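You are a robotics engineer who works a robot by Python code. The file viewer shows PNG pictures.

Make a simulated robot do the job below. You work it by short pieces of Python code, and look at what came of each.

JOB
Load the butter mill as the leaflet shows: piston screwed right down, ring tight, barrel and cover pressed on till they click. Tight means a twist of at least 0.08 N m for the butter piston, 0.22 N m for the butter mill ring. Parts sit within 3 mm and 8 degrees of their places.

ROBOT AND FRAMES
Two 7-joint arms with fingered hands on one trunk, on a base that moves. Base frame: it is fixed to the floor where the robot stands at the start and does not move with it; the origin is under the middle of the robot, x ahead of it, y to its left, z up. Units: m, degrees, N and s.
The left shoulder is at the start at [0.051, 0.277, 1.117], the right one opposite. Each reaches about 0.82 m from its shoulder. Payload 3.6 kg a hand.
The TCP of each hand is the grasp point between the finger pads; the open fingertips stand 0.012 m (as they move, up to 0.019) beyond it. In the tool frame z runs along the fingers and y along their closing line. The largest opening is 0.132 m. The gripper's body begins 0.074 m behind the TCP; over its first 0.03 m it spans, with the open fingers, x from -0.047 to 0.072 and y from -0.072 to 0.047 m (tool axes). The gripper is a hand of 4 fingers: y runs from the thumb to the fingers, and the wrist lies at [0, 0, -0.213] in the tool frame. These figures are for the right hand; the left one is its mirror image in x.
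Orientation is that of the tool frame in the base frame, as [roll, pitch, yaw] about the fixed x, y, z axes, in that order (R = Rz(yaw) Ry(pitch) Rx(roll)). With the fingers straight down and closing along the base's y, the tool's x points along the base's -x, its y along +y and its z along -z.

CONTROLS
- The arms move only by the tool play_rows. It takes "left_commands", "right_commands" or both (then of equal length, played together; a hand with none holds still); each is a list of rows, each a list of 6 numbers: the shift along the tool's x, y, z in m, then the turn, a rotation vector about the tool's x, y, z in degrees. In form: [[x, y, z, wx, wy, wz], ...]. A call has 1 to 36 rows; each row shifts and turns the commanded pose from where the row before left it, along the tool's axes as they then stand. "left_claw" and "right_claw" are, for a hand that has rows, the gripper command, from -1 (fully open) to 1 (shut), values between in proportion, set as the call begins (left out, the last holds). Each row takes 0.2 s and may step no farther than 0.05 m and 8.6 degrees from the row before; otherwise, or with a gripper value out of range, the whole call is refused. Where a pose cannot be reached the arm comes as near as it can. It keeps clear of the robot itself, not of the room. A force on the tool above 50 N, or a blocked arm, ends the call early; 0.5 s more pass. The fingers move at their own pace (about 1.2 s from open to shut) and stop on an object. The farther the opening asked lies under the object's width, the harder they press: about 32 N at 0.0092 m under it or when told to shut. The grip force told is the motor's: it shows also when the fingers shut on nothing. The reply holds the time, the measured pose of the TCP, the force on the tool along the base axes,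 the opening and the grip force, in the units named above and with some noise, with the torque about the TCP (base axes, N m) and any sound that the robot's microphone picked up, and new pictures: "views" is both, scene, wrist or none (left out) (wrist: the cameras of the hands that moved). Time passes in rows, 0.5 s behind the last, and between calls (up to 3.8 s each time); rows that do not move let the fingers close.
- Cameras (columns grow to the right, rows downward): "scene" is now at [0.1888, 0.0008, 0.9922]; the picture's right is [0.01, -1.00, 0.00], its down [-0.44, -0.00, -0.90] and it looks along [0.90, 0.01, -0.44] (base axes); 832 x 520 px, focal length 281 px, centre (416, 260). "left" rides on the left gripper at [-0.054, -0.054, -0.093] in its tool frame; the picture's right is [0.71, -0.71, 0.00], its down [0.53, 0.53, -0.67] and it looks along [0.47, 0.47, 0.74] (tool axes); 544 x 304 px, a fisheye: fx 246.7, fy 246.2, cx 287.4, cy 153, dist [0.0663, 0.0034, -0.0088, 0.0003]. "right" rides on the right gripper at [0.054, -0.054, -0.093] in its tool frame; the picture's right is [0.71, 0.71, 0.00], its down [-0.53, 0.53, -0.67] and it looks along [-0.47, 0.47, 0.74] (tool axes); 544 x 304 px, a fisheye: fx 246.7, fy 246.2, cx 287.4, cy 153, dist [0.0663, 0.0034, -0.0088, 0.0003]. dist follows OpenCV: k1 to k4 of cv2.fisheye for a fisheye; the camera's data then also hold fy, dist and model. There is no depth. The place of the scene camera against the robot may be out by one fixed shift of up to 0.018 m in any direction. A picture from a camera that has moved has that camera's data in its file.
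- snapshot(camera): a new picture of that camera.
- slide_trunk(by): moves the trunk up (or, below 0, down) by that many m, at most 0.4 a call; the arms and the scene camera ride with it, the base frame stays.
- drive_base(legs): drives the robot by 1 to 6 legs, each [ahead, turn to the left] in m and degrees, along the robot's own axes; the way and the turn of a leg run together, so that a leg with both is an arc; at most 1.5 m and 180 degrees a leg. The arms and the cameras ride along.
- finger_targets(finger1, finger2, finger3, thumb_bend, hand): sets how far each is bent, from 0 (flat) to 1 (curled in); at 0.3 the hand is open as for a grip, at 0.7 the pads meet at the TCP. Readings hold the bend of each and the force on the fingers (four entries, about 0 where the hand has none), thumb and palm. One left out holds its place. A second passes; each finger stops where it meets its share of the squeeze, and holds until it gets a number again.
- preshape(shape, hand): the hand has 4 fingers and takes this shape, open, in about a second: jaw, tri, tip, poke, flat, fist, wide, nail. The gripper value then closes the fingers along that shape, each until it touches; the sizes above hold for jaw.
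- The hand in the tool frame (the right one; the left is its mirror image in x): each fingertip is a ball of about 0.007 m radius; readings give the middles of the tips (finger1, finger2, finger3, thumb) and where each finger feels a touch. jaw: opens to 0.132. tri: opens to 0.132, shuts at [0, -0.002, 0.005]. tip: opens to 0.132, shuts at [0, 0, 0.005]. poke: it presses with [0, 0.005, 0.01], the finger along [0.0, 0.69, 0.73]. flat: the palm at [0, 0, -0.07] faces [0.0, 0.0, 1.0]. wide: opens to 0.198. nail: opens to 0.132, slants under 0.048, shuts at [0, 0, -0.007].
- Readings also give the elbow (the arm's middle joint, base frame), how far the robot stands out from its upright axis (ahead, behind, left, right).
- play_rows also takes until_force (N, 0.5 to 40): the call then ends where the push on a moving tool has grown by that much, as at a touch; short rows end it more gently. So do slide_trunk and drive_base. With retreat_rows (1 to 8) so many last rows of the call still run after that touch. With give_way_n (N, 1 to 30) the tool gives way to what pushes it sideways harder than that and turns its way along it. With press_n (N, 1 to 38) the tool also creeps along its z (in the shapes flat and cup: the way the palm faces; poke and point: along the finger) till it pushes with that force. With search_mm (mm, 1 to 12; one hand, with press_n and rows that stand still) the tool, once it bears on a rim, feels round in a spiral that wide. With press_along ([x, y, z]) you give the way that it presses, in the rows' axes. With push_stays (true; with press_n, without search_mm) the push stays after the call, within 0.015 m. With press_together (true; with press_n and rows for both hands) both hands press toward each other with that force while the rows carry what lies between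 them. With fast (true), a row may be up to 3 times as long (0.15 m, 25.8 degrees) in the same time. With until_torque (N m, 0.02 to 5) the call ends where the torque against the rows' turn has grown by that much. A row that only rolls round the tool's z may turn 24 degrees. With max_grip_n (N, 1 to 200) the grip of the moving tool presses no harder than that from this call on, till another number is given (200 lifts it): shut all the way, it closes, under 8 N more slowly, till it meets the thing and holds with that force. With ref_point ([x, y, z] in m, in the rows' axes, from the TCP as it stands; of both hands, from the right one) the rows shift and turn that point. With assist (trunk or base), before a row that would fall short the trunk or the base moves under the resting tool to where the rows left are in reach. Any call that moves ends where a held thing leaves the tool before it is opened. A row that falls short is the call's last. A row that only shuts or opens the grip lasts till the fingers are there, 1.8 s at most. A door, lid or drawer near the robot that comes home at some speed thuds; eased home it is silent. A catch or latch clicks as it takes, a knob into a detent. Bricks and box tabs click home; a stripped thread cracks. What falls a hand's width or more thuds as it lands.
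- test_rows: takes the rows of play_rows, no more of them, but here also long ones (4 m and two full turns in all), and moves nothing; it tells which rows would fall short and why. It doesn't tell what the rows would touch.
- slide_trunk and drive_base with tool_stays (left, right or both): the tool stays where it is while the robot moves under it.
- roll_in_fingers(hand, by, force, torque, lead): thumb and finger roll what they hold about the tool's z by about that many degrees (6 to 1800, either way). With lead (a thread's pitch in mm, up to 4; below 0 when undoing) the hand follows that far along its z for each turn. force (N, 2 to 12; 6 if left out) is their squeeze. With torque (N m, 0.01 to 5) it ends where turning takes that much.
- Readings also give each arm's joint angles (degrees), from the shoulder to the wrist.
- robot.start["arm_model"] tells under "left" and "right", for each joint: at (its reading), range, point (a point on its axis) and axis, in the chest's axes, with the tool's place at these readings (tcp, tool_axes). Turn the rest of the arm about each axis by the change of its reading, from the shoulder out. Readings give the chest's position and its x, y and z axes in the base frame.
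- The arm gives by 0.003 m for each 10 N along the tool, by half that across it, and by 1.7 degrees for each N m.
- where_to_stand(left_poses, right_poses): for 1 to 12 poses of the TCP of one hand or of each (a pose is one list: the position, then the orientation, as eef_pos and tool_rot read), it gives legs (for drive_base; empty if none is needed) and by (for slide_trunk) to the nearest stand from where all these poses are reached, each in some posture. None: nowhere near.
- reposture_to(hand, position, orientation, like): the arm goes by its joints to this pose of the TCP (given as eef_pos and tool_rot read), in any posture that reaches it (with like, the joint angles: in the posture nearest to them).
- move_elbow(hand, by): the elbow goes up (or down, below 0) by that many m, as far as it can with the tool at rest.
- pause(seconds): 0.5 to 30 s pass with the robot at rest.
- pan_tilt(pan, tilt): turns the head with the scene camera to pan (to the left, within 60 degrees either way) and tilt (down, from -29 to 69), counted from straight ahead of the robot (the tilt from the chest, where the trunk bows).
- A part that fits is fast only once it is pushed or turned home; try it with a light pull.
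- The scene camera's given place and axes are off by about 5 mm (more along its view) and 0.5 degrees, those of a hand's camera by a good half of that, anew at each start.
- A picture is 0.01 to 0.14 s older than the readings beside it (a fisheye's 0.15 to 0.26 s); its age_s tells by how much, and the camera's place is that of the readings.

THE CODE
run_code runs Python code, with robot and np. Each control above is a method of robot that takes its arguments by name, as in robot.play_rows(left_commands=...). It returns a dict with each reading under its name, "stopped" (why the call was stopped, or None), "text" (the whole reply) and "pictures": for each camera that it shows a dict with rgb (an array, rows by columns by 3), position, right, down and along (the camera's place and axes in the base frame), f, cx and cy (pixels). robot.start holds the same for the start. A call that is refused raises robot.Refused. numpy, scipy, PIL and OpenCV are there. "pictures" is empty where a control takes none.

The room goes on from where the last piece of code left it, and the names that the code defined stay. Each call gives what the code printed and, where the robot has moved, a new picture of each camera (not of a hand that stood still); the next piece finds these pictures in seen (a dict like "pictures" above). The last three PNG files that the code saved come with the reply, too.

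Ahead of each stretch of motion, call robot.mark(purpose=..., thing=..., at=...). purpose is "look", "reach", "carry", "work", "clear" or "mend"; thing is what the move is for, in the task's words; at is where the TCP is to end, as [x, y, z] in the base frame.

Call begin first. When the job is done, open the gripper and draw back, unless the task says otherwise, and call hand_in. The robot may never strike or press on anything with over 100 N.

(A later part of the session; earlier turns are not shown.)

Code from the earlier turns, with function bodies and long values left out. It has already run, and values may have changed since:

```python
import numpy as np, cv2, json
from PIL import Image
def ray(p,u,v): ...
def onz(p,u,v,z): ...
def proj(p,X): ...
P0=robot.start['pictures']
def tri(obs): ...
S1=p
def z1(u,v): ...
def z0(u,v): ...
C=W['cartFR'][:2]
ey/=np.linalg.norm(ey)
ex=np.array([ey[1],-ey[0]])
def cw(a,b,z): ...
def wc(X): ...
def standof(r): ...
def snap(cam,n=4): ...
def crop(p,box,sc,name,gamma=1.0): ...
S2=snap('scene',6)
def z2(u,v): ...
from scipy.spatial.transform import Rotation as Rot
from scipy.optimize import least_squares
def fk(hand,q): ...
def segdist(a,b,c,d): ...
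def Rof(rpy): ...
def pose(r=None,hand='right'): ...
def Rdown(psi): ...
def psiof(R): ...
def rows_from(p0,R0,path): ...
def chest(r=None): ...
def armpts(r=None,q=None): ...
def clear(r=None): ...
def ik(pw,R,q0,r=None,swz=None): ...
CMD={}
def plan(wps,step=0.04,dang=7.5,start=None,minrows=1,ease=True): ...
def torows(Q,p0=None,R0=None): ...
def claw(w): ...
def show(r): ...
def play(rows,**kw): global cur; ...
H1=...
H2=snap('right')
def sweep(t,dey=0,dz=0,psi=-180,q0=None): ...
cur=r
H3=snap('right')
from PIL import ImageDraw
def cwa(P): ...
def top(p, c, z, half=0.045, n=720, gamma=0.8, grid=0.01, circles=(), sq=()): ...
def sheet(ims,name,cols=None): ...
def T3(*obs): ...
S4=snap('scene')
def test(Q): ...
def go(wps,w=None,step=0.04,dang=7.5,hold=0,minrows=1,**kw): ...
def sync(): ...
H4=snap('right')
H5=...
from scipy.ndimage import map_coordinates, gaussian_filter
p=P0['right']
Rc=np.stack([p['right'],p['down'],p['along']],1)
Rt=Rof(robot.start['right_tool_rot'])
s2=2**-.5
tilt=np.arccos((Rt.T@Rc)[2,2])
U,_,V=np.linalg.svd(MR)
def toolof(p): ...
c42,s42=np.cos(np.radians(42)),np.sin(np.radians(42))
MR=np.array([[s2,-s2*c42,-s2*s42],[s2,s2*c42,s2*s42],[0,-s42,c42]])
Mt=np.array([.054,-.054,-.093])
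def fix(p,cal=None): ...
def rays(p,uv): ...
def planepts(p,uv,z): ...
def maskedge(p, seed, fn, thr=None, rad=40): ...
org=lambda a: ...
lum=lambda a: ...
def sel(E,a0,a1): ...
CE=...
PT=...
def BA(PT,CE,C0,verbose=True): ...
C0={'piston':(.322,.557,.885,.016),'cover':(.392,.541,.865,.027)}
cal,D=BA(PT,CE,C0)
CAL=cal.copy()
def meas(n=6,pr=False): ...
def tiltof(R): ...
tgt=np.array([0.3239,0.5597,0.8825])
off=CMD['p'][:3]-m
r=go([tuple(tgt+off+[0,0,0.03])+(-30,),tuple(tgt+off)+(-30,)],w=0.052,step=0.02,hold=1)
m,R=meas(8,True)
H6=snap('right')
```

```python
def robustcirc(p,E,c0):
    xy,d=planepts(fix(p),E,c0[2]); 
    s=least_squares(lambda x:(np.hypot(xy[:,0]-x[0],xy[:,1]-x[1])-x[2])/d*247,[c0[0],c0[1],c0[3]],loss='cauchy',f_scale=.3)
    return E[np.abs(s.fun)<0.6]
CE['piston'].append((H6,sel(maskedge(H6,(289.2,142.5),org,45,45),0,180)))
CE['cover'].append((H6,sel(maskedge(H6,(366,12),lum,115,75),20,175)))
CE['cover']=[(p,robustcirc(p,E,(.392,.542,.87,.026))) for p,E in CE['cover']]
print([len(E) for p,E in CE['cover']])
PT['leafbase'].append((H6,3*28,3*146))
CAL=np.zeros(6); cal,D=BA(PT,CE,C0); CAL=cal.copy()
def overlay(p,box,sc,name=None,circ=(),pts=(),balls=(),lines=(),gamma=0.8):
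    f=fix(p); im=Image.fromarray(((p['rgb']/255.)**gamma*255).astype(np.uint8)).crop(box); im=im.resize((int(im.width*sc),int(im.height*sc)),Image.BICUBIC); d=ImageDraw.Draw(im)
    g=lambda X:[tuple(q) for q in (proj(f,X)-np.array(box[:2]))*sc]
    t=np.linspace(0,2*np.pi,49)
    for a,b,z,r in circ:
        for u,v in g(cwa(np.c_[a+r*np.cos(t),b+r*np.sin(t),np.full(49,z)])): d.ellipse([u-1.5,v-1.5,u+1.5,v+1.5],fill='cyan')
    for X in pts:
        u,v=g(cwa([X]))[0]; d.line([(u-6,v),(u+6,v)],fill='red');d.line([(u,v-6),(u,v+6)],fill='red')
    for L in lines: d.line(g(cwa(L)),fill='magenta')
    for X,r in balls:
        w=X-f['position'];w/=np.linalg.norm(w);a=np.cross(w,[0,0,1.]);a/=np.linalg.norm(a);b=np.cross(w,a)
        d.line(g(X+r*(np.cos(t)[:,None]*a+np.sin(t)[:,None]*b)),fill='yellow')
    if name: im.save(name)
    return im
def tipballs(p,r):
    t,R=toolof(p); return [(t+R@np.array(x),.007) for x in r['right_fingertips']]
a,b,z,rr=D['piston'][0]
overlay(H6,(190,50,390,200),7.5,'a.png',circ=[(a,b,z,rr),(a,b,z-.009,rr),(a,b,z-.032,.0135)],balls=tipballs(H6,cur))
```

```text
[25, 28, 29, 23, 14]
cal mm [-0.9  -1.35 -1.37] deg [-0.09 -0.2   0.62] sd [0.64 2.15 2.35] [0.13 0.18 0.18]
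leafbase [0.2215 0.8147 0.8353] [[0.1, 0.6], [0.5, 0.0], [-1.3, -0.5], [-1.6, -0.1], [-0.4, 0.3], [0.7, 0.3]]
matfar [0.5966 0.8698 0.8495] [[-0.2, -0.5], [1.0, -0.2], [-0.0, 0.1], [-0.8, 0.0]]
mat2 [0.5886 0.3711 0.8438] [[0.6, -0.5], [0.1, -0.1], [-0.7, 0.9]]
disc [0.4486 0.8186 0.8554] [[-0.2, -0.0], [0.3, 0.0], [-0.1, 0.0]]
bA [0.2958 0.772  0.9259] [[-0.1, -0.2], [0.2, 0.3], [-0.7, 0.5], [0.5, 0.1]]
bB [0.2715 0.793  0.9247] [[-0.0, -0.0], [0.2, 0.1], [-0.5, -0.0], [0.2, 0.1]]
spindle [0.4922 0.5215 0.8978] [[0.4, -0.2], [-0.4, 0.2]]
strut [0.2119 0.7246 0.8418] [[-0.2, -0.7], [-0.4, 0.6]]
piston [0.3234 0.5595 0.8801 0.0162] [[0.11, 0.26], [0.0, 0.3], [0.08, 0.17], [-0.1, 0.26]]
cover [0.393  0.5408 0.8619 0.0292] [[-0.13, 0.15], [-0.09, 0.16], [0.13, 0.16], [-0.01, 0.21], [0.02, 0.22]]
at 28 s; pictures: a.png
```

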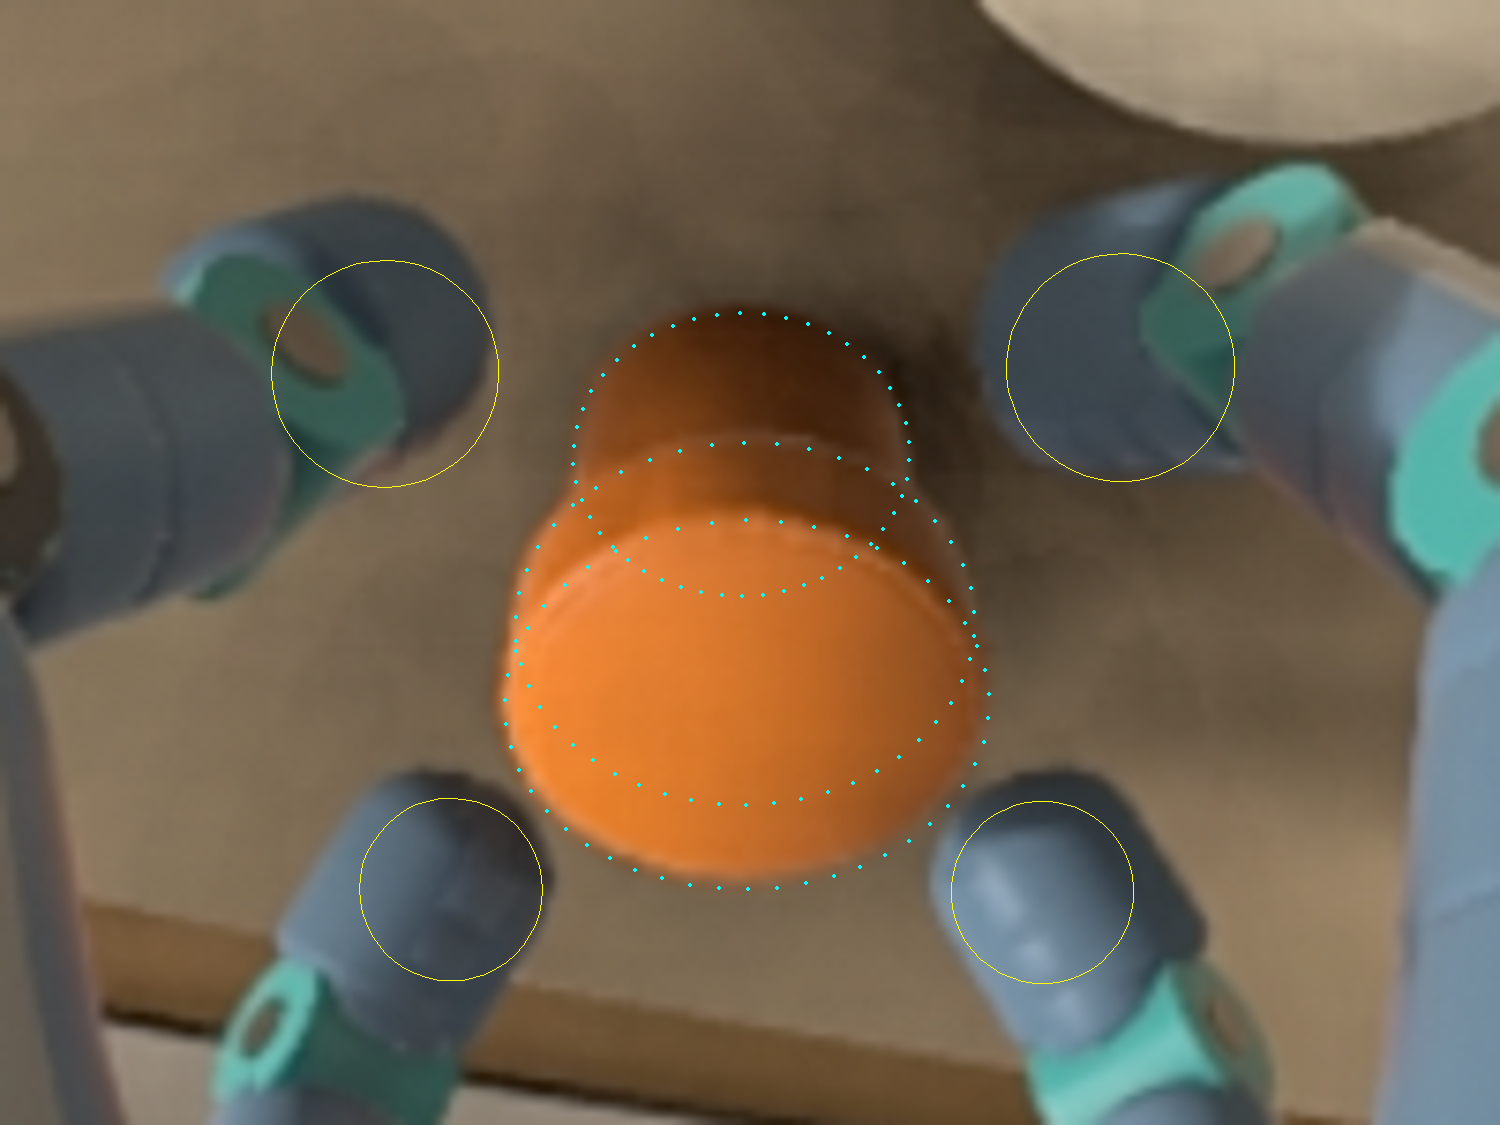

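```python
robot.mark(purpose="reach",thing="butter piston",at=cw(0.3234,0.5595,0.881))
q=CMD['p']+[-0.002,-0.0004,0,0]
r=go([tuple(q)],w=0.0,hold=4,max_grip_n=20)
def fing(r): print('tips',r['right_fingertips'],'forces',r['right_finger forces'],'bend',r['right_bend'])
fing(r)
H7=snap('right'); m,R=meas(1); print(m.round(4))
overlay(H7,(190,50,390,200),7.5,'a.png',circ=[(a,b,z,rr),(a,b,z-.032,.0135)],balls=tipballs(H7,cur))
```

```text
stop: None | tcp [0.3243 0.5594 0.8837] psi -30.0 tilt [-0.4 -0.2] | F [ 0.1 -0.2 -0.1] T [0.   0.01 0.04] | w 0.0263 20.2
   q [51.0, 100.9, -120.9, 110.9, 70.9, -19.6, -119.9] elbow [0.349 0.471 1.373] clear 0.152 chest z 1.3196
    left_mean force : [-0.1, -0.06, 0.14]
    right_mean force : [-0.01, 0.19, 0.46]
    right_touch : [[0.0151, 0.0005, 0.0056], [0.0, 0.017, 0.0038], [-0.0156, 0.0, 0.0055], [0.0001, -0.0136, 0.0054]]
    right joints allow a turn about the tool's z of : [290.0, -60.0]
tips [[0.0198, -0.0005, 0.0047], [-0.0006, 0.0206, 0.0042], [-0.019, 0.0001, 0.0046], [-0.0004, -0.0183, 0.0049]] forces [17.5, 18.0, 17.6, 0.0, 19.1, 0.1] bend [0.62, 0.62, 0.63, 0.63]
[0.3242 0.5583 0.883 ]
at 30 s; pictures: scene, right, a.png
```

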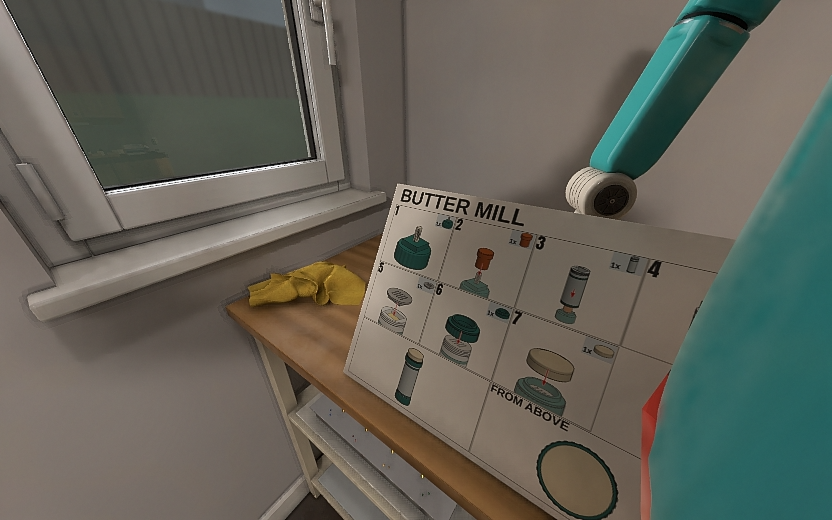

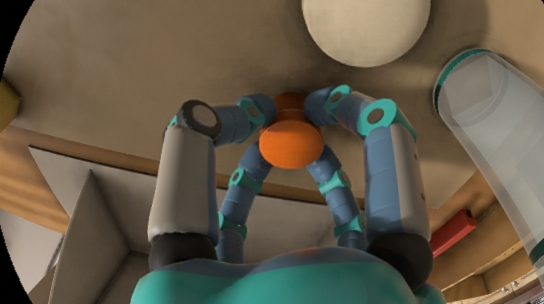

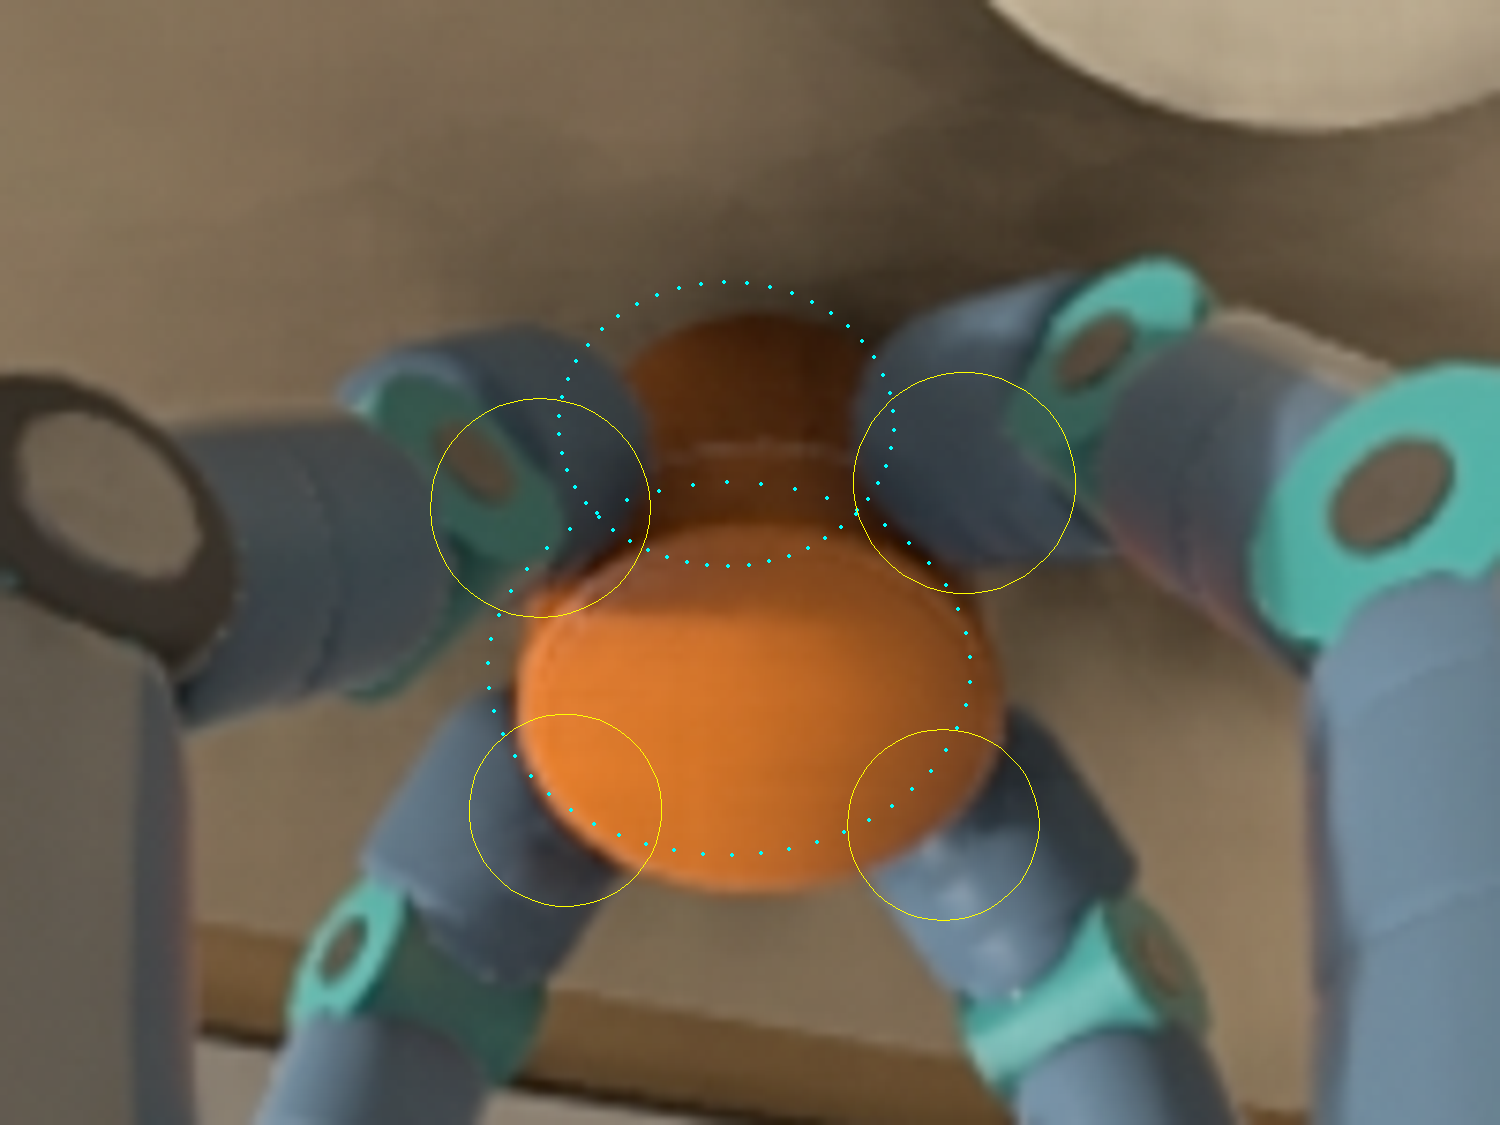

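```python
def vline(obs):
    A=[];b=[]
    for p,u,v in obs:
        o,d=ray(p,u,v); n=np.array([-d[1],d[0]]);n/=np.linalg.norm(n);A.append(n);b.append(n@o[:2])
    x=np.linalg.lstsq(np.array(A),np.array(b),rcond=None)[0]; return wc([*x,0])[:2].round(3)
print('corner',vline([(fix(H1),975/3,720/3),(fix(H4),262/3,800/3)]),vline([(S1,356,100),(S2,308,100),(S4,403,100)]))
t,R=toolof(H3)
print('tips in scene',proj(S4,[t+R@np.array(x) for x in ([.041,0,.005],[0,.041,.005],[-.041,0,.005],[0,-.041,.005])]).round(0))
print('cam in scene',proj(S4,H3['position']).round(0))
crop(S4,(580,0,800,190),6,'a.png',0.7)
nrm=R@np.array([s2,s2,0])
for u,v in ((769,27),(785,37),(746,73),(733,66),(770,16)):
    o,d=ray(S4,u,v); X=o+d*((t-o)@nrm)/(d@nrm); Y=R.T@(X-t); print(np.hypot(Y[0],Y[1]).round(3),Y[2].round(3))
ZM=0.848
B=(0.366,0.452)
i1=overlay(H5,(380,0,544,170),4.4,circ=[(*B,ZM,.0295),(*B,ZM+.126,.0295)],lines=[])
i2=overlay(H3,(170,0,260,60),8,circ=[(*B,ZM,.0295),(*B,ZM+.126,.0295)])
sheet([i1,i2],'b.png')
```

```text
corner [0.635 1.119] [0.638 1.148]
tips in scene [[621. 182.]
 [593. 173.]
 [631. 172.]
 [665. 181.]]
cam in scene [[719.  89.]]
0.096 -0.136
0.112 -0.126
0.095 -0.104
0.08 -0.111
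0.093 -0.144
at 30 s; pictures: a.png, b.png
```

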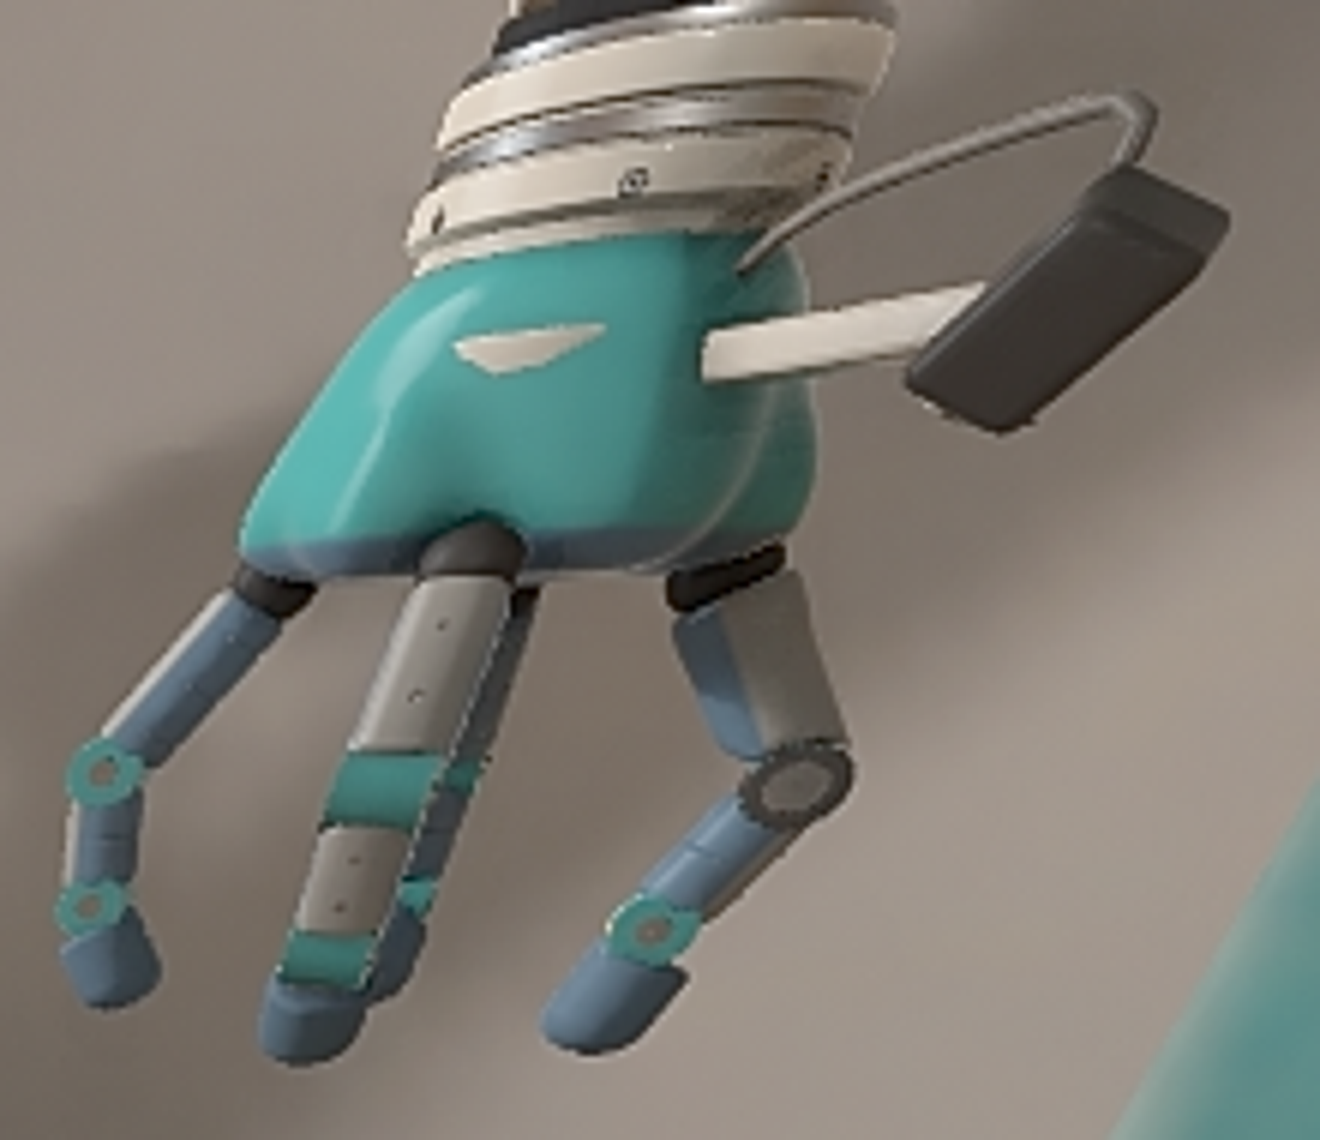

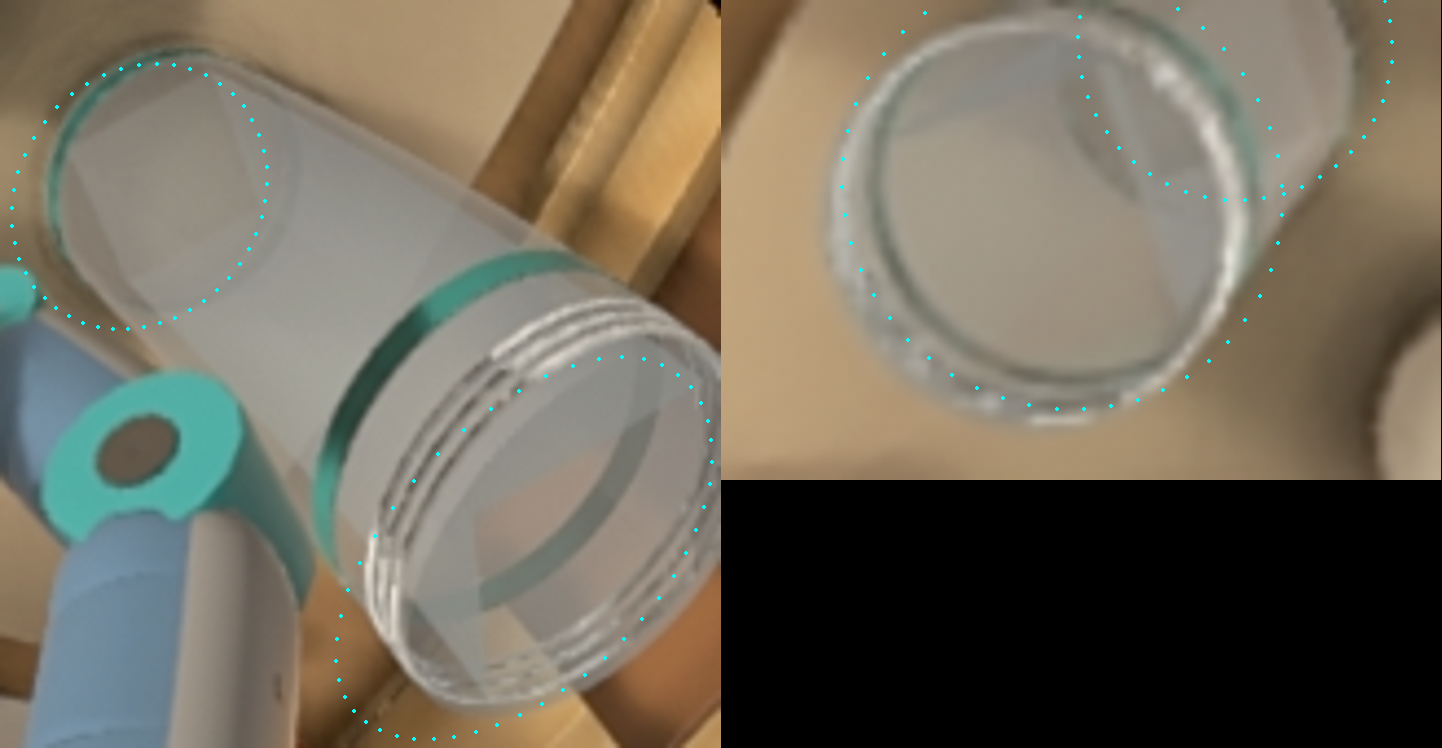

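```python
robot.mark(purpose="carry",thing="butter piston",at=cw(0.486,0.524,0.99))
r=go([(0.328,0.563,0.94,-30),(0.37,0.57,0.99,-25),(0.44,0.55,0.995,-15),(0.484,0.524,0.985,-10)],step=0.035,hold=1); fing(r)
H8=snap('right'); m,R=meas(1); print(m.round(4),CMD['p'])
overlay(H8,(190,0,390,180),7,'a.png',circ=[(0.492,0.5215,0.8978,.0045),(0.492,0.5215,0.87,.029)])
```

```text
right hand would fall short: row 7, 8, 9 (row 7: joint 7 at its end (1 is at the shoulder); short by 0.035 m and 5.0 degrees; another posture of the arm reaches the last pose; with assist the robot looks for a place from which the rows are in reach)
right fingertips at the last pose, as now bent (base frame): [[1.205, -0.011, 0.981], [1.177, -0.005, 0.982], [1.185, 0.022, 0.981], [1.21, 0.015, 0.981]]
Traceback (most recent call last):
  File "code27", line 2, in <module>
    r=go([(0.328,0.563,0.94,-30),(0.37,0.57,0.99,-25),(0.44,0.55,0.995,-15),(0.484,0.524,0.985,-10)],step=0.035,hold=1); fing(r)
  File "code20", line 8, in go
    if not test(Q): raise RuntimeError('not in reach')
                    ^^^^^^^^^^^^^^^^^^^^^^^^^^^^^^^^^^
RuntimeError: not in reach
at 30 s; pictures: scene
```

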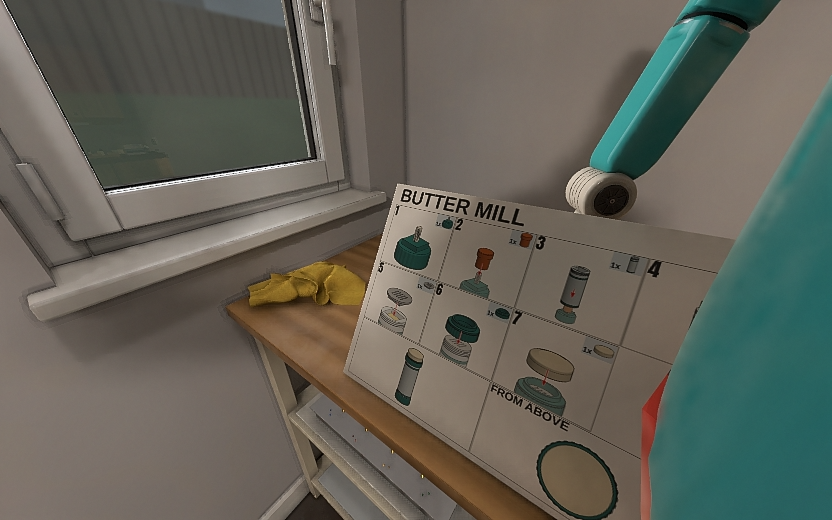

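```python
for ps in (-50,-60,-70,-80,-90,-100):
    Q=plan([(0.328,0.563,0.94,-35),(0.37,0.57,0.99,(ps-35)/2-5),(0.44,0.55,0.995,ps+6),(0.484,0.524,0.985,ps)],step=0.035)
    Q=np.vstack([Q,[[.492,.5215,z,ps] for z in (.95,.92,.9)],[[.492,.5215,.9,ps-k] for k in range(20,361,20)]])
    t=robot.test_rows(right_commands=torows(Q)); print(ps,len(Q),t['text'].split('\n')[0][:260])
```

```text
-50 30 every row is in reach
-60 31 every row is in reach
-70 32 every row is in reach
-80 32 every row is in reach
-90 33 every row is in reach
-100 34 every row is in reach
at 30 s; pictures: scene
```

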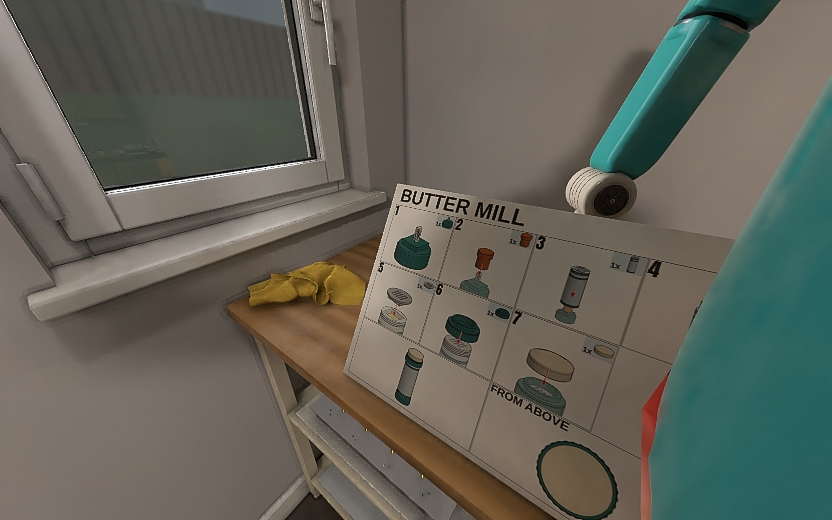

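```python
robot.mark(purpose="carry",thing="butter piston",at=cw(0.484,0.524,0.985))
r=go([(0.328,0.563,0.94,-34),(0.37,0.57,0.99,-45),(0.44,0.55,0.995,-56),(0.484,0.524,0.985,-62)],step=0.035,hold=1); fing(r)
H8=snap('right'); m,R=meas(1); print(m.round(4),CMD['p'])
overlay(H8,(190,0,390,180),7,'a.png',circ=[(0.492,0.5215,0.8978,.0045),(0.492,0.5215,0.87,.029)])
```

```text
stop: None | tcp [0.4821 0.5232 0.9862] psi -61.7 tilt [ 0.3 -0.3] | F [-0.  -0.6  0.6] T [-0.01  0.   -0.04] | w 0.0263 20.3
   q [58.3, 116.4, -122.6, 88.3, 131.2, -36.5, -162.4] elbow [0.337 0.408 1.423] clear 0.243 chest z 1.3196
    right_touch : [[0.0165, 0.0, 0.0055], [-0.0002, 0.0176, 0.0041], [-0.0146, -0.0002, 0.0049], [-0.0003, -0.0144, 0.0049]]
    right joints allow a turn about the tool's z of : [340.0, -10.0]
tips [[0.0198, -0.0005, 0.0047], [-0.0006, 0.0206, 0.0042], [-0.019, 0.0001, 0.0046], [-0.0004, -0.0183, 0.0049]] forces [17.3, 18.1, 17.4, 0.0, 18.8, 0.1] bend [0.63, 0.62, 0.63, 0.63]
[0.4834 0.5247 0.987 ] [  0.484   0.524   0.985 -62.   ]
at 33 s; pictures: scene, right, a.png
```

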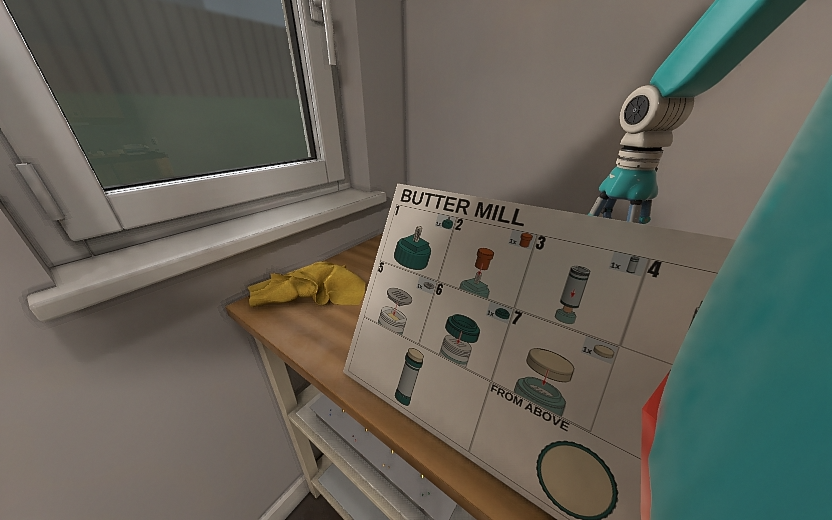

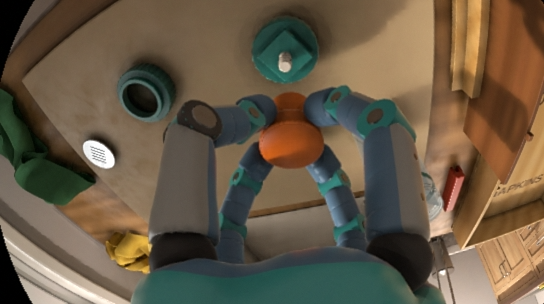

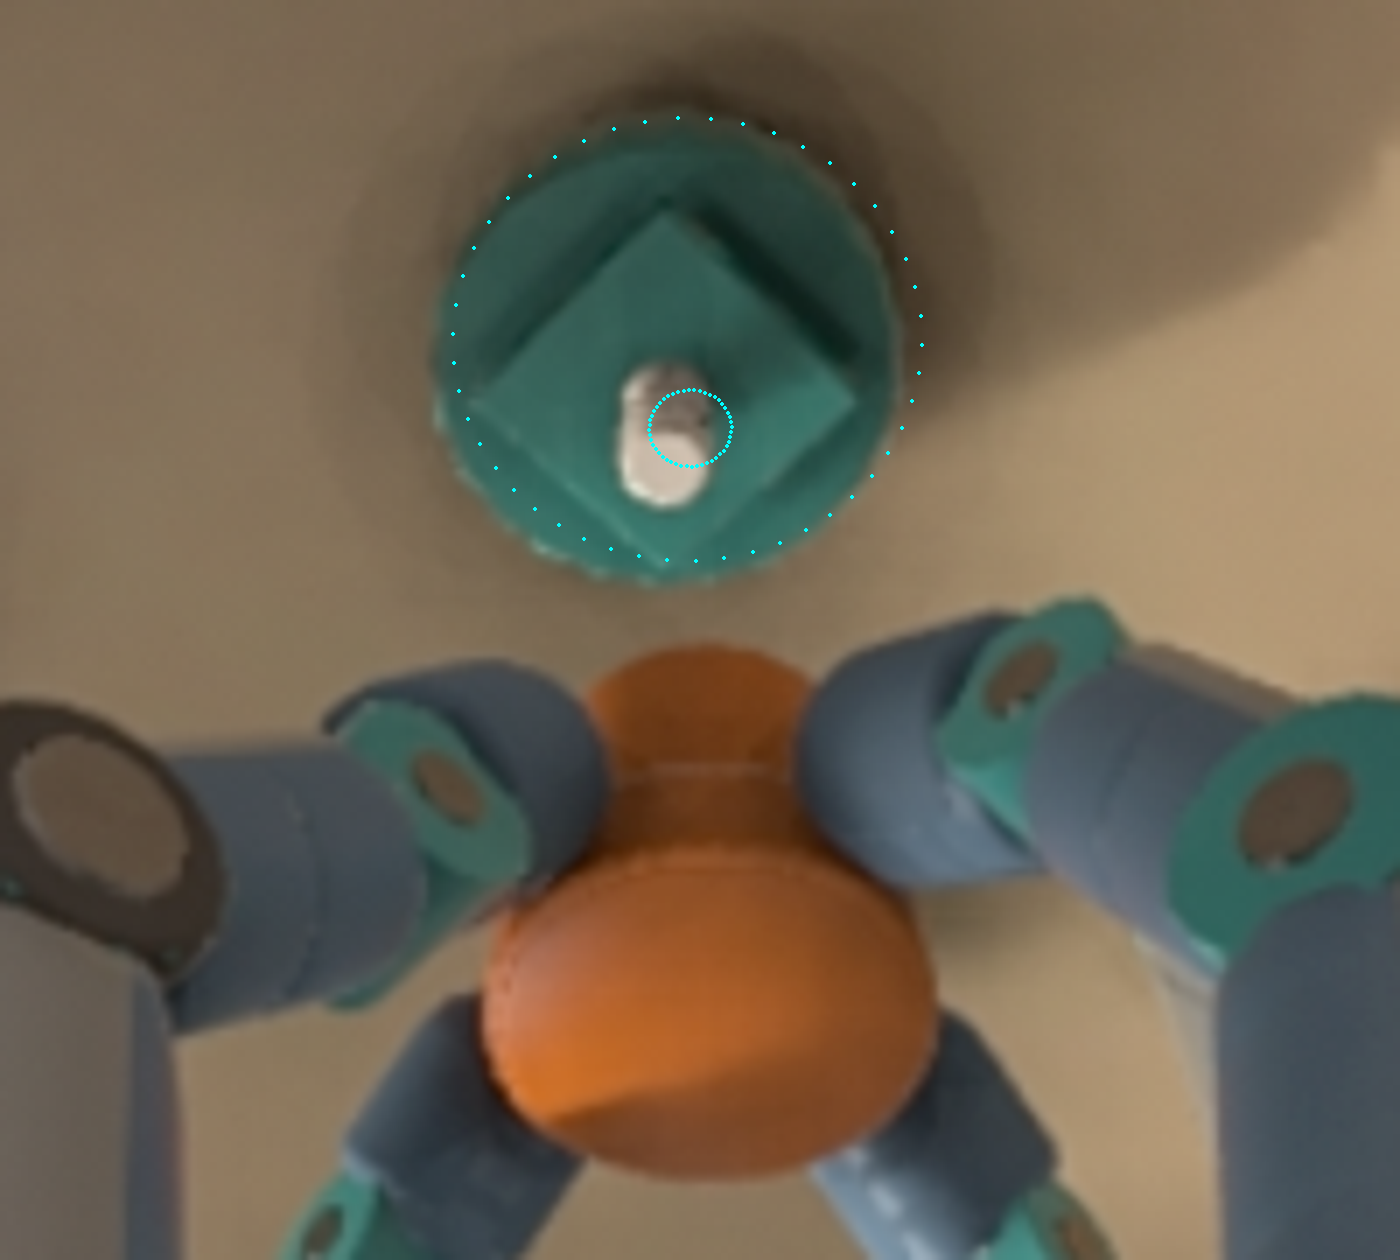

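```python
h8=lambda u,v:(H8,3*(190+u/7),3*v/7)
h2=lambda u,v:(H2,3*(140+u/14),3*(25+v/14))
for o in (h8(668,207),h8(470,402),h8(857,402),h8(665,570),h2(262,392),h2(552,402),h2(545,675)):
    print(wc(onz(fix(o[0]),o[1]/3,o[2]/3,0.88)).round(4))
PT['spindle'].append(h8(663,468))
PT['boss1']=[h8(857,402),h2(262,392),(H1,408,24)]
PT['boss2']=[h8(665,570),h2(552,402),(H1,468,31)]
PT['boss3']=[h8(470,402),h2(545,675),(H1,464,91)]
PT['disc'].append((H8,3*99.3,3*153.3))
PT['matfar'].append((H8,3*22.5,3*80.5))
CAL=np.zeros(6); cal,D=BA(PT,CE,C0); CAL=cal.copy()
# piston in the hand
E=sel(maskedge(H8,(291.3,145),org,35,45),20,160)
t,R=toolof(H8); f=fix(H8); d=rays(f,E)@R; o=R.T@(f['position']-t)
for zt in (-0.002,0,0.002):
    X=o+d*((zt-o[2])/d[:,2])[:,None]
    s=least_squares(lambda x:np.hypot(X[:,0]-x[0],X[:,1]-x[1])-x[2],[0,0,.016],loss='cauchy',f_scale=2e-4); print(zt,s.x.round(4))
crop(H8,(70,50,190,180),8,'a.png')
```

```text
[0.5124 0.5176 0.88  ]
[0.497  0.5473 0.88  ]
[0.4831 0.5032 0.88  ]
[0.4684 0.5319 0.88  ]
[0.4826 0.5005 0.88  ]
[0.465  0.5307 0.88  ]
[0.4956 0.5442 0.88  ]
cal mm [-0.93 -1.21 -1.22] deg [-0.03 -0.03  0.37] sd [0.55 2.12 2.33] [0.12 0.14 0.13]
leafbase [0.2203 0.8139 0.8353] [[0.1, 0.6], [0.5, -0.0], [-1.2, -0.4], [-1.6, 0.0], [-0.3, 0.3], [0.8, 0.3]]
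matfar [0.5961 0.8722 0.8473] [[-0.0, -0.5], [0.9, -0.3], [-0.1, -0.0], [-0.7, -0.4], [-0.4, 0.1]]
mat2 [0.5901 0.3721 0.8432] [[0.7, -0.5], [0.0, -0.2], [-0.7, 1.0]]
disc [0.4467 0.8183 0.8561] [[-0.2, -0.2], [0.2, -0.1], [-0.0, 0.1], [-0.2, -0.0]]
bA [0.2947 0.7715 0.926 ] [[-0.0, -0.3], [0.2, 0.2], [-0.8, 0.6], [0.5, 0.0]]
bB [0.2704 0.7925 0.9247] [[0.0, -0.1], [0.1, 0.0], [-0.5, 0.1], [0.2, 0.1]]
spindle [0.49   0.5244 0.9025] [[0.7, 0.1], [0.0, 0.8], [0.5, 0.0]]
strut [0.2109 0.7241 0.841 ] [[-0.2, -0.7], [-0.4, 0.6]]
boss1 [0.4833 0.5025 0.8808] [[0.3, 0.0], [-0.1, 0.2], [0.5, 0.2]]
boss2 [0.4672 0.5318 0.8775] [[-0.1, -0.0], [-0.2, 0.1], [0.1, -0.3]]
boss3 [0.4966 0.547  0.8791] [[0.0, -0.0], [0.6, 0.3], [-0.4, -0.3]]
piston [0.3234 0.5593 0.8798 0.0162] [[0.11, 0.26], [0.01, 0.3], [0.07, 0.17], [-0.1, 0.27]]
cover [0.3931 0.541  0.8615 0.0292] [[-0.06, 0.15], [-0.12, 0.14], [0.12, 0.15], [-0.01, 0.22], [0.02, 0.21]]
-0.002 [0.0009 0.0006 0.0156]
0 [-0.0003  0.0018  0.016 ]
0.002 [-0.0014  0.003   0.0163]
at 33 s; pictures: a.png
```

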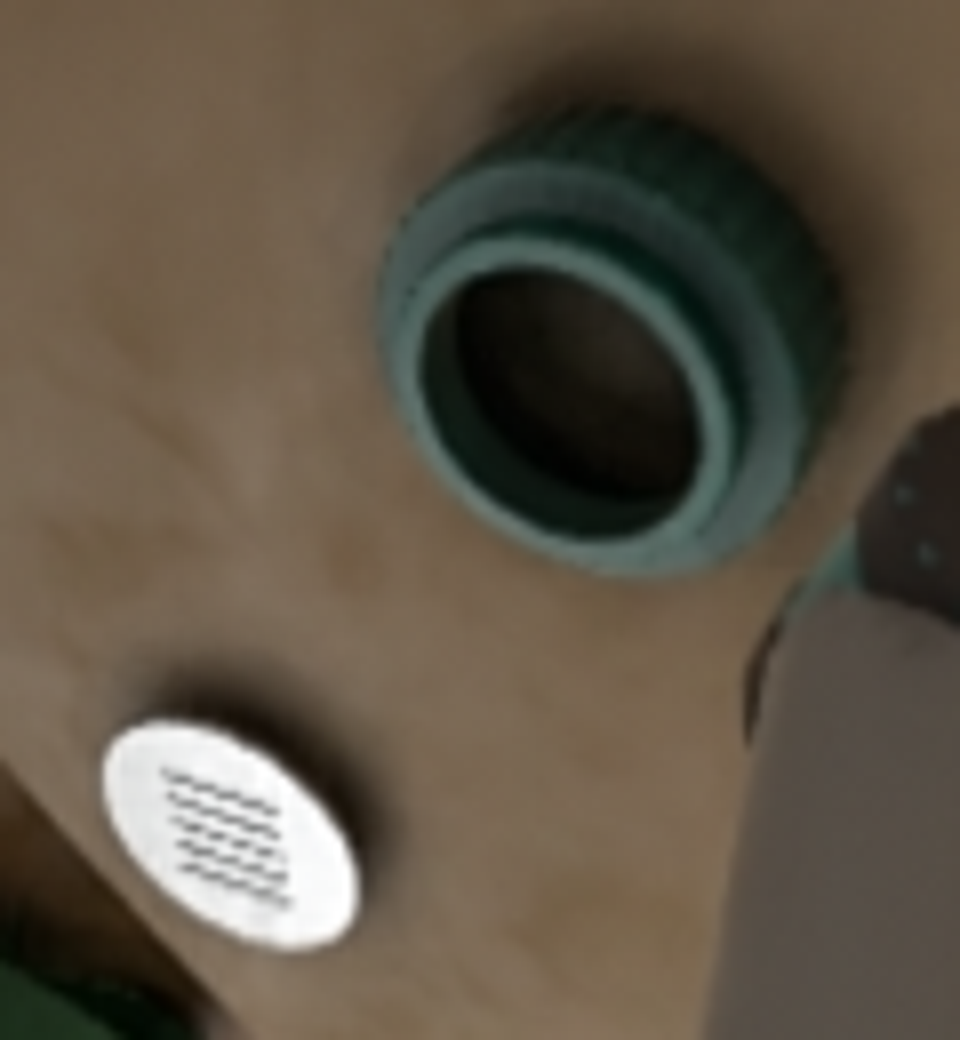

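```python
MB=np.array([0.490,0.5246]); PO=np.array([-0.0002,0.0016,0])
def tcpfor(c,po,psi):
    v=Rdown(psi)@po; return np.array([c[0]-v[:2]@ex,c[1]-v[:2]@ey])
tg=np.r_[tcpfor(MB,PO,-62),0.944]; off=np.array([0.001,0,-0.0012])
robot.mark(purpose="carry",thing="butter piston",at=cw(*tg))
r=go([tuple(tg+off)+(-62,)],step=0.015,hold=2)
H9=snap('right'); m,R=meas(1); print(m.round(4),tg.round(4),tiltof(R))
def sqpts(c,h,an,z): return [(c[0]+h*2**.5*np.cos(np.radians(an+45+90*k)),c[1]+h*2**.5*np.sin(np.radians(an+45+90*k)),z) for k in range(5)]
t,R=toolof(H9); pb=wc(t+R@(PO+[0,0,.032])); print('piston bottom',pb.round(4))
overlay(H9,(220,10,360,140),10,'a.png',circ=[(*MB,0.9025,.005),(*MB,0.871,.030),(*pb,.0135)],lines=[sqpts(MB,.0166,28,.879)])
```

```text
stop: None | tcp [0.4903 0.5249 0.9443] psi -61.7 tilt [ 0.3 -0.3] | F [ 0.5 -0.8  0. ] T [-0.02 -0.02  0.01] | w 0.0263 19.9
   q [54.4, 107.4, -127.5, 82.0, 145.8, -30.5, -172.6] elbow [0.344 0.446 1.394] clear 0.235 chest z 1.3196
    left_mean force : [-0.01, -0.3, 0.26]
    right_mean force : [0.09, -0.03, -0.31]
    right_touch : [[0.0162, -0.0002, 0.0053], [-0.0004, 0.0169, 0.004], [-0.0143, -0.0002, 0.0048], [-0.0002, -0.014, 0.0052]]
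    right joints allow a turn about the tool's z of : [350.0, 0.0]
[0.4898 0.5242 0.9434] [0.4915 0.5252 0.944 ] [ 0.22034525 -0.40631241]
piston bottom [0.4884 0.5234 0.9114]
at 34 s; pictures: scene, right, a.png
```

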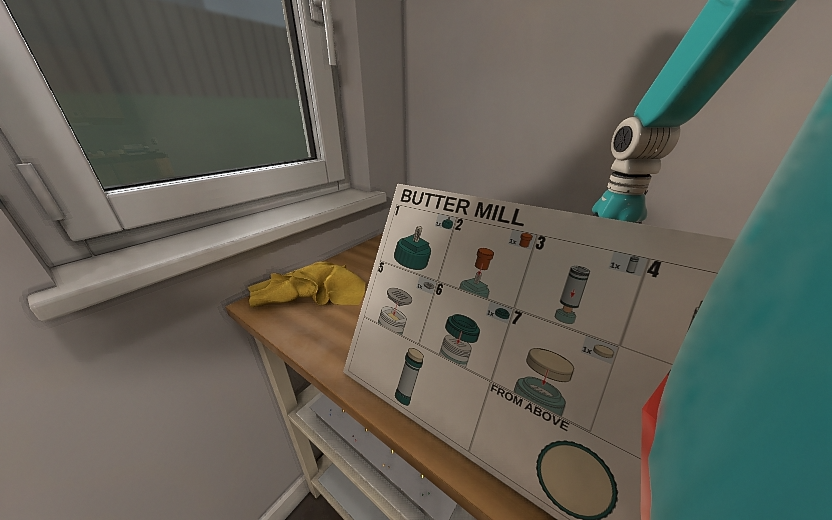

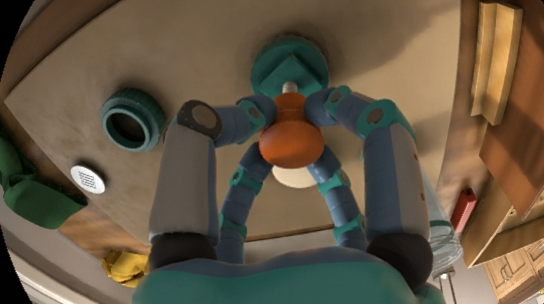

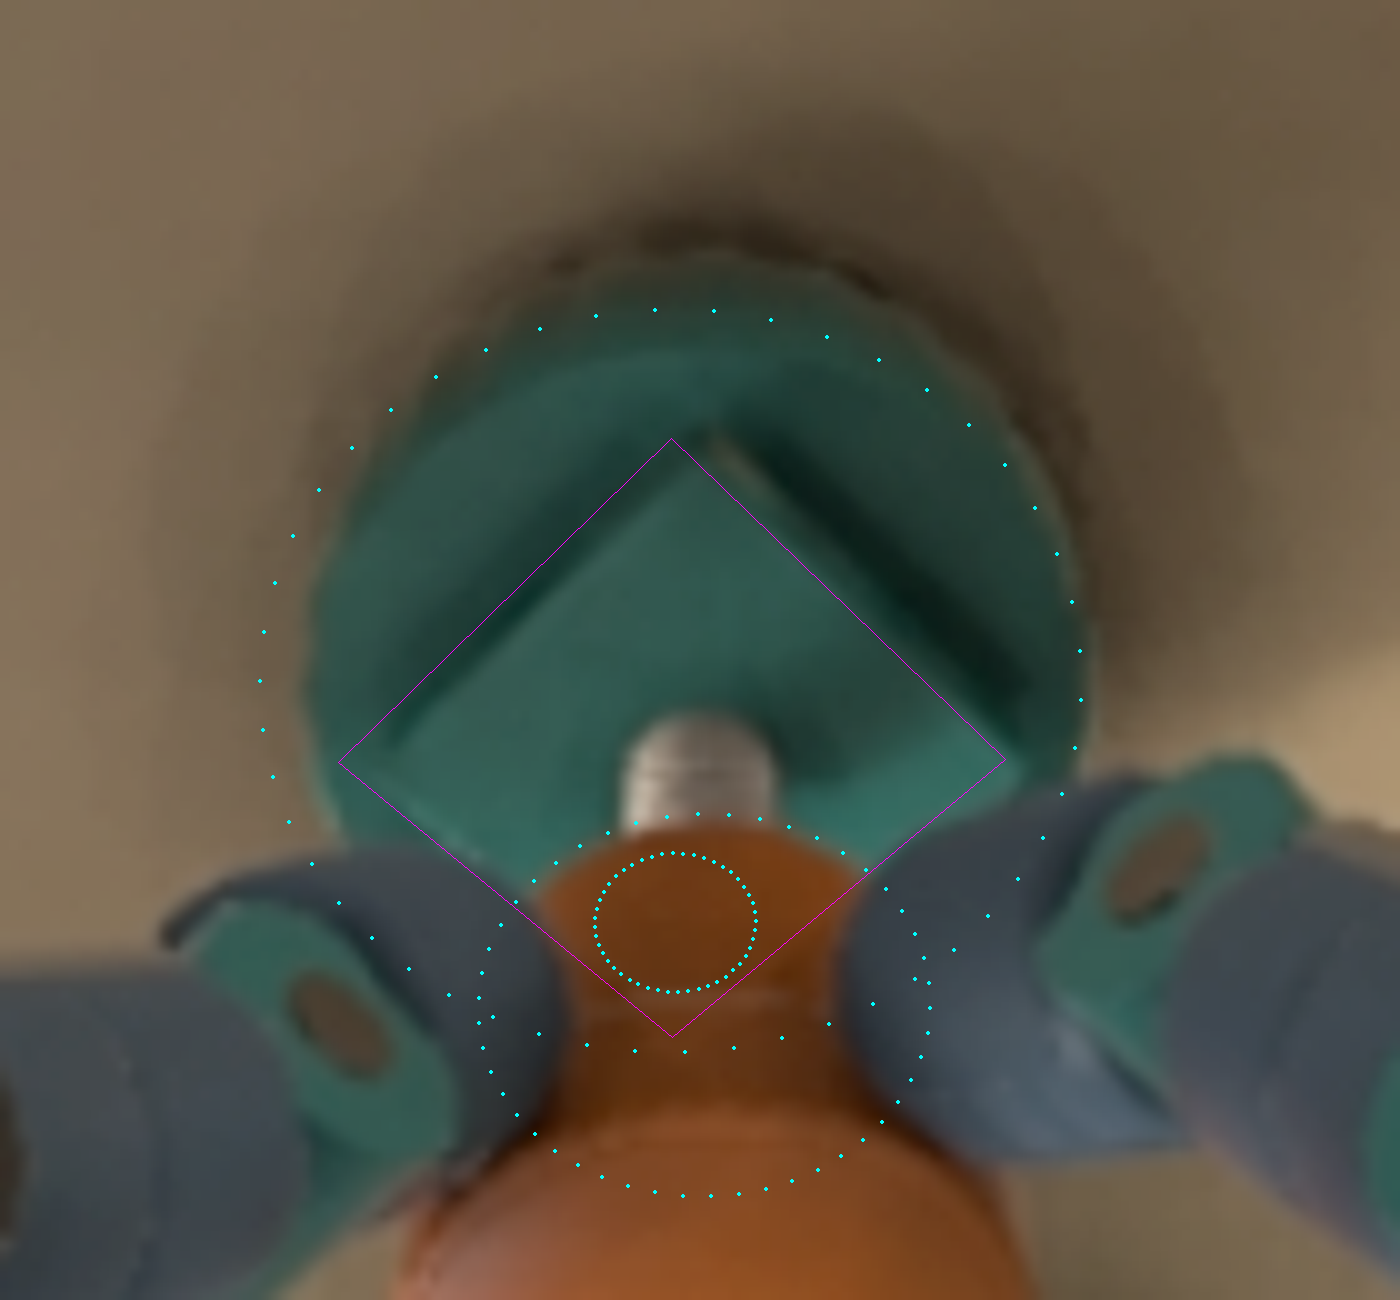

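```python
robot.mark(purpose="carry",thing="butter piston",at=cw(0.491,0.525,0.93))
q=CMD['p']; Q=np.array([[q[0]+0.0005,q[1]-0.0001,q[2]-0.003*k,q[3]-min(k,3)*1.5] for k in range(1,11)])
r=play(torows(Q),until_force=3); sync(); fing(r)
H10=snap('right'); m,R=meas(1); print(m.round(4),tiltof(R))
overlay(H10,(220,10,360,140),10,'a.png',lines=[sqpts(MB,.0166,28,.879)])
```

```text
stop: stopped in row 8 (right hand): the force on the tool changed by as much as was asked; the commanded pose now lies on the row's line, as far along as the tool got | tcp [0.4927 0.525  0.9256] psi -66.4 tilt [-0.  -0.2] | F [-0.6  0.5  2.6] T [ 0.02 -0.02  0.03] | w 0.0265 20.3
   q [38.0, 104.9, -112.3, 80.0, 148.9, -29.7, -169.9] elbow [0.347 0.448 1.378] clear 0.224 chest z 1.3165
    right_touch : [[0.0155, -0.0001, 0.0046], [0.0007, 0.0167, 0.0041], [-0.0146, 0.0002, 0.0039], [-0.0003, -0.014, 0.0049]]
    right joints allow a turn about the tool's z of : [350.0, 0.0]
    stopped in row 8 (right hand) : the force on the tool changed by as much as was asked; the commanded pose now lies on the row's line, as far along as the tool got
tips [[0.0198, -0.0005, 0.0047], [-0.0006, 0.0206, 0.0042], [-0.0189, -0.0001, 0.0039], [-0.0004, -0.0183, 0.0049]] forces [17.9, 18.7, 18.5, 0.0, 19.1, 0.0] bend [0.63, 0.62, 0.63, 0.63]
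[0.4923 0.5252 0.9248] [ 0.07177856 -0.2887482 ]
at 36 s; pictures: scene, right, a.png
```

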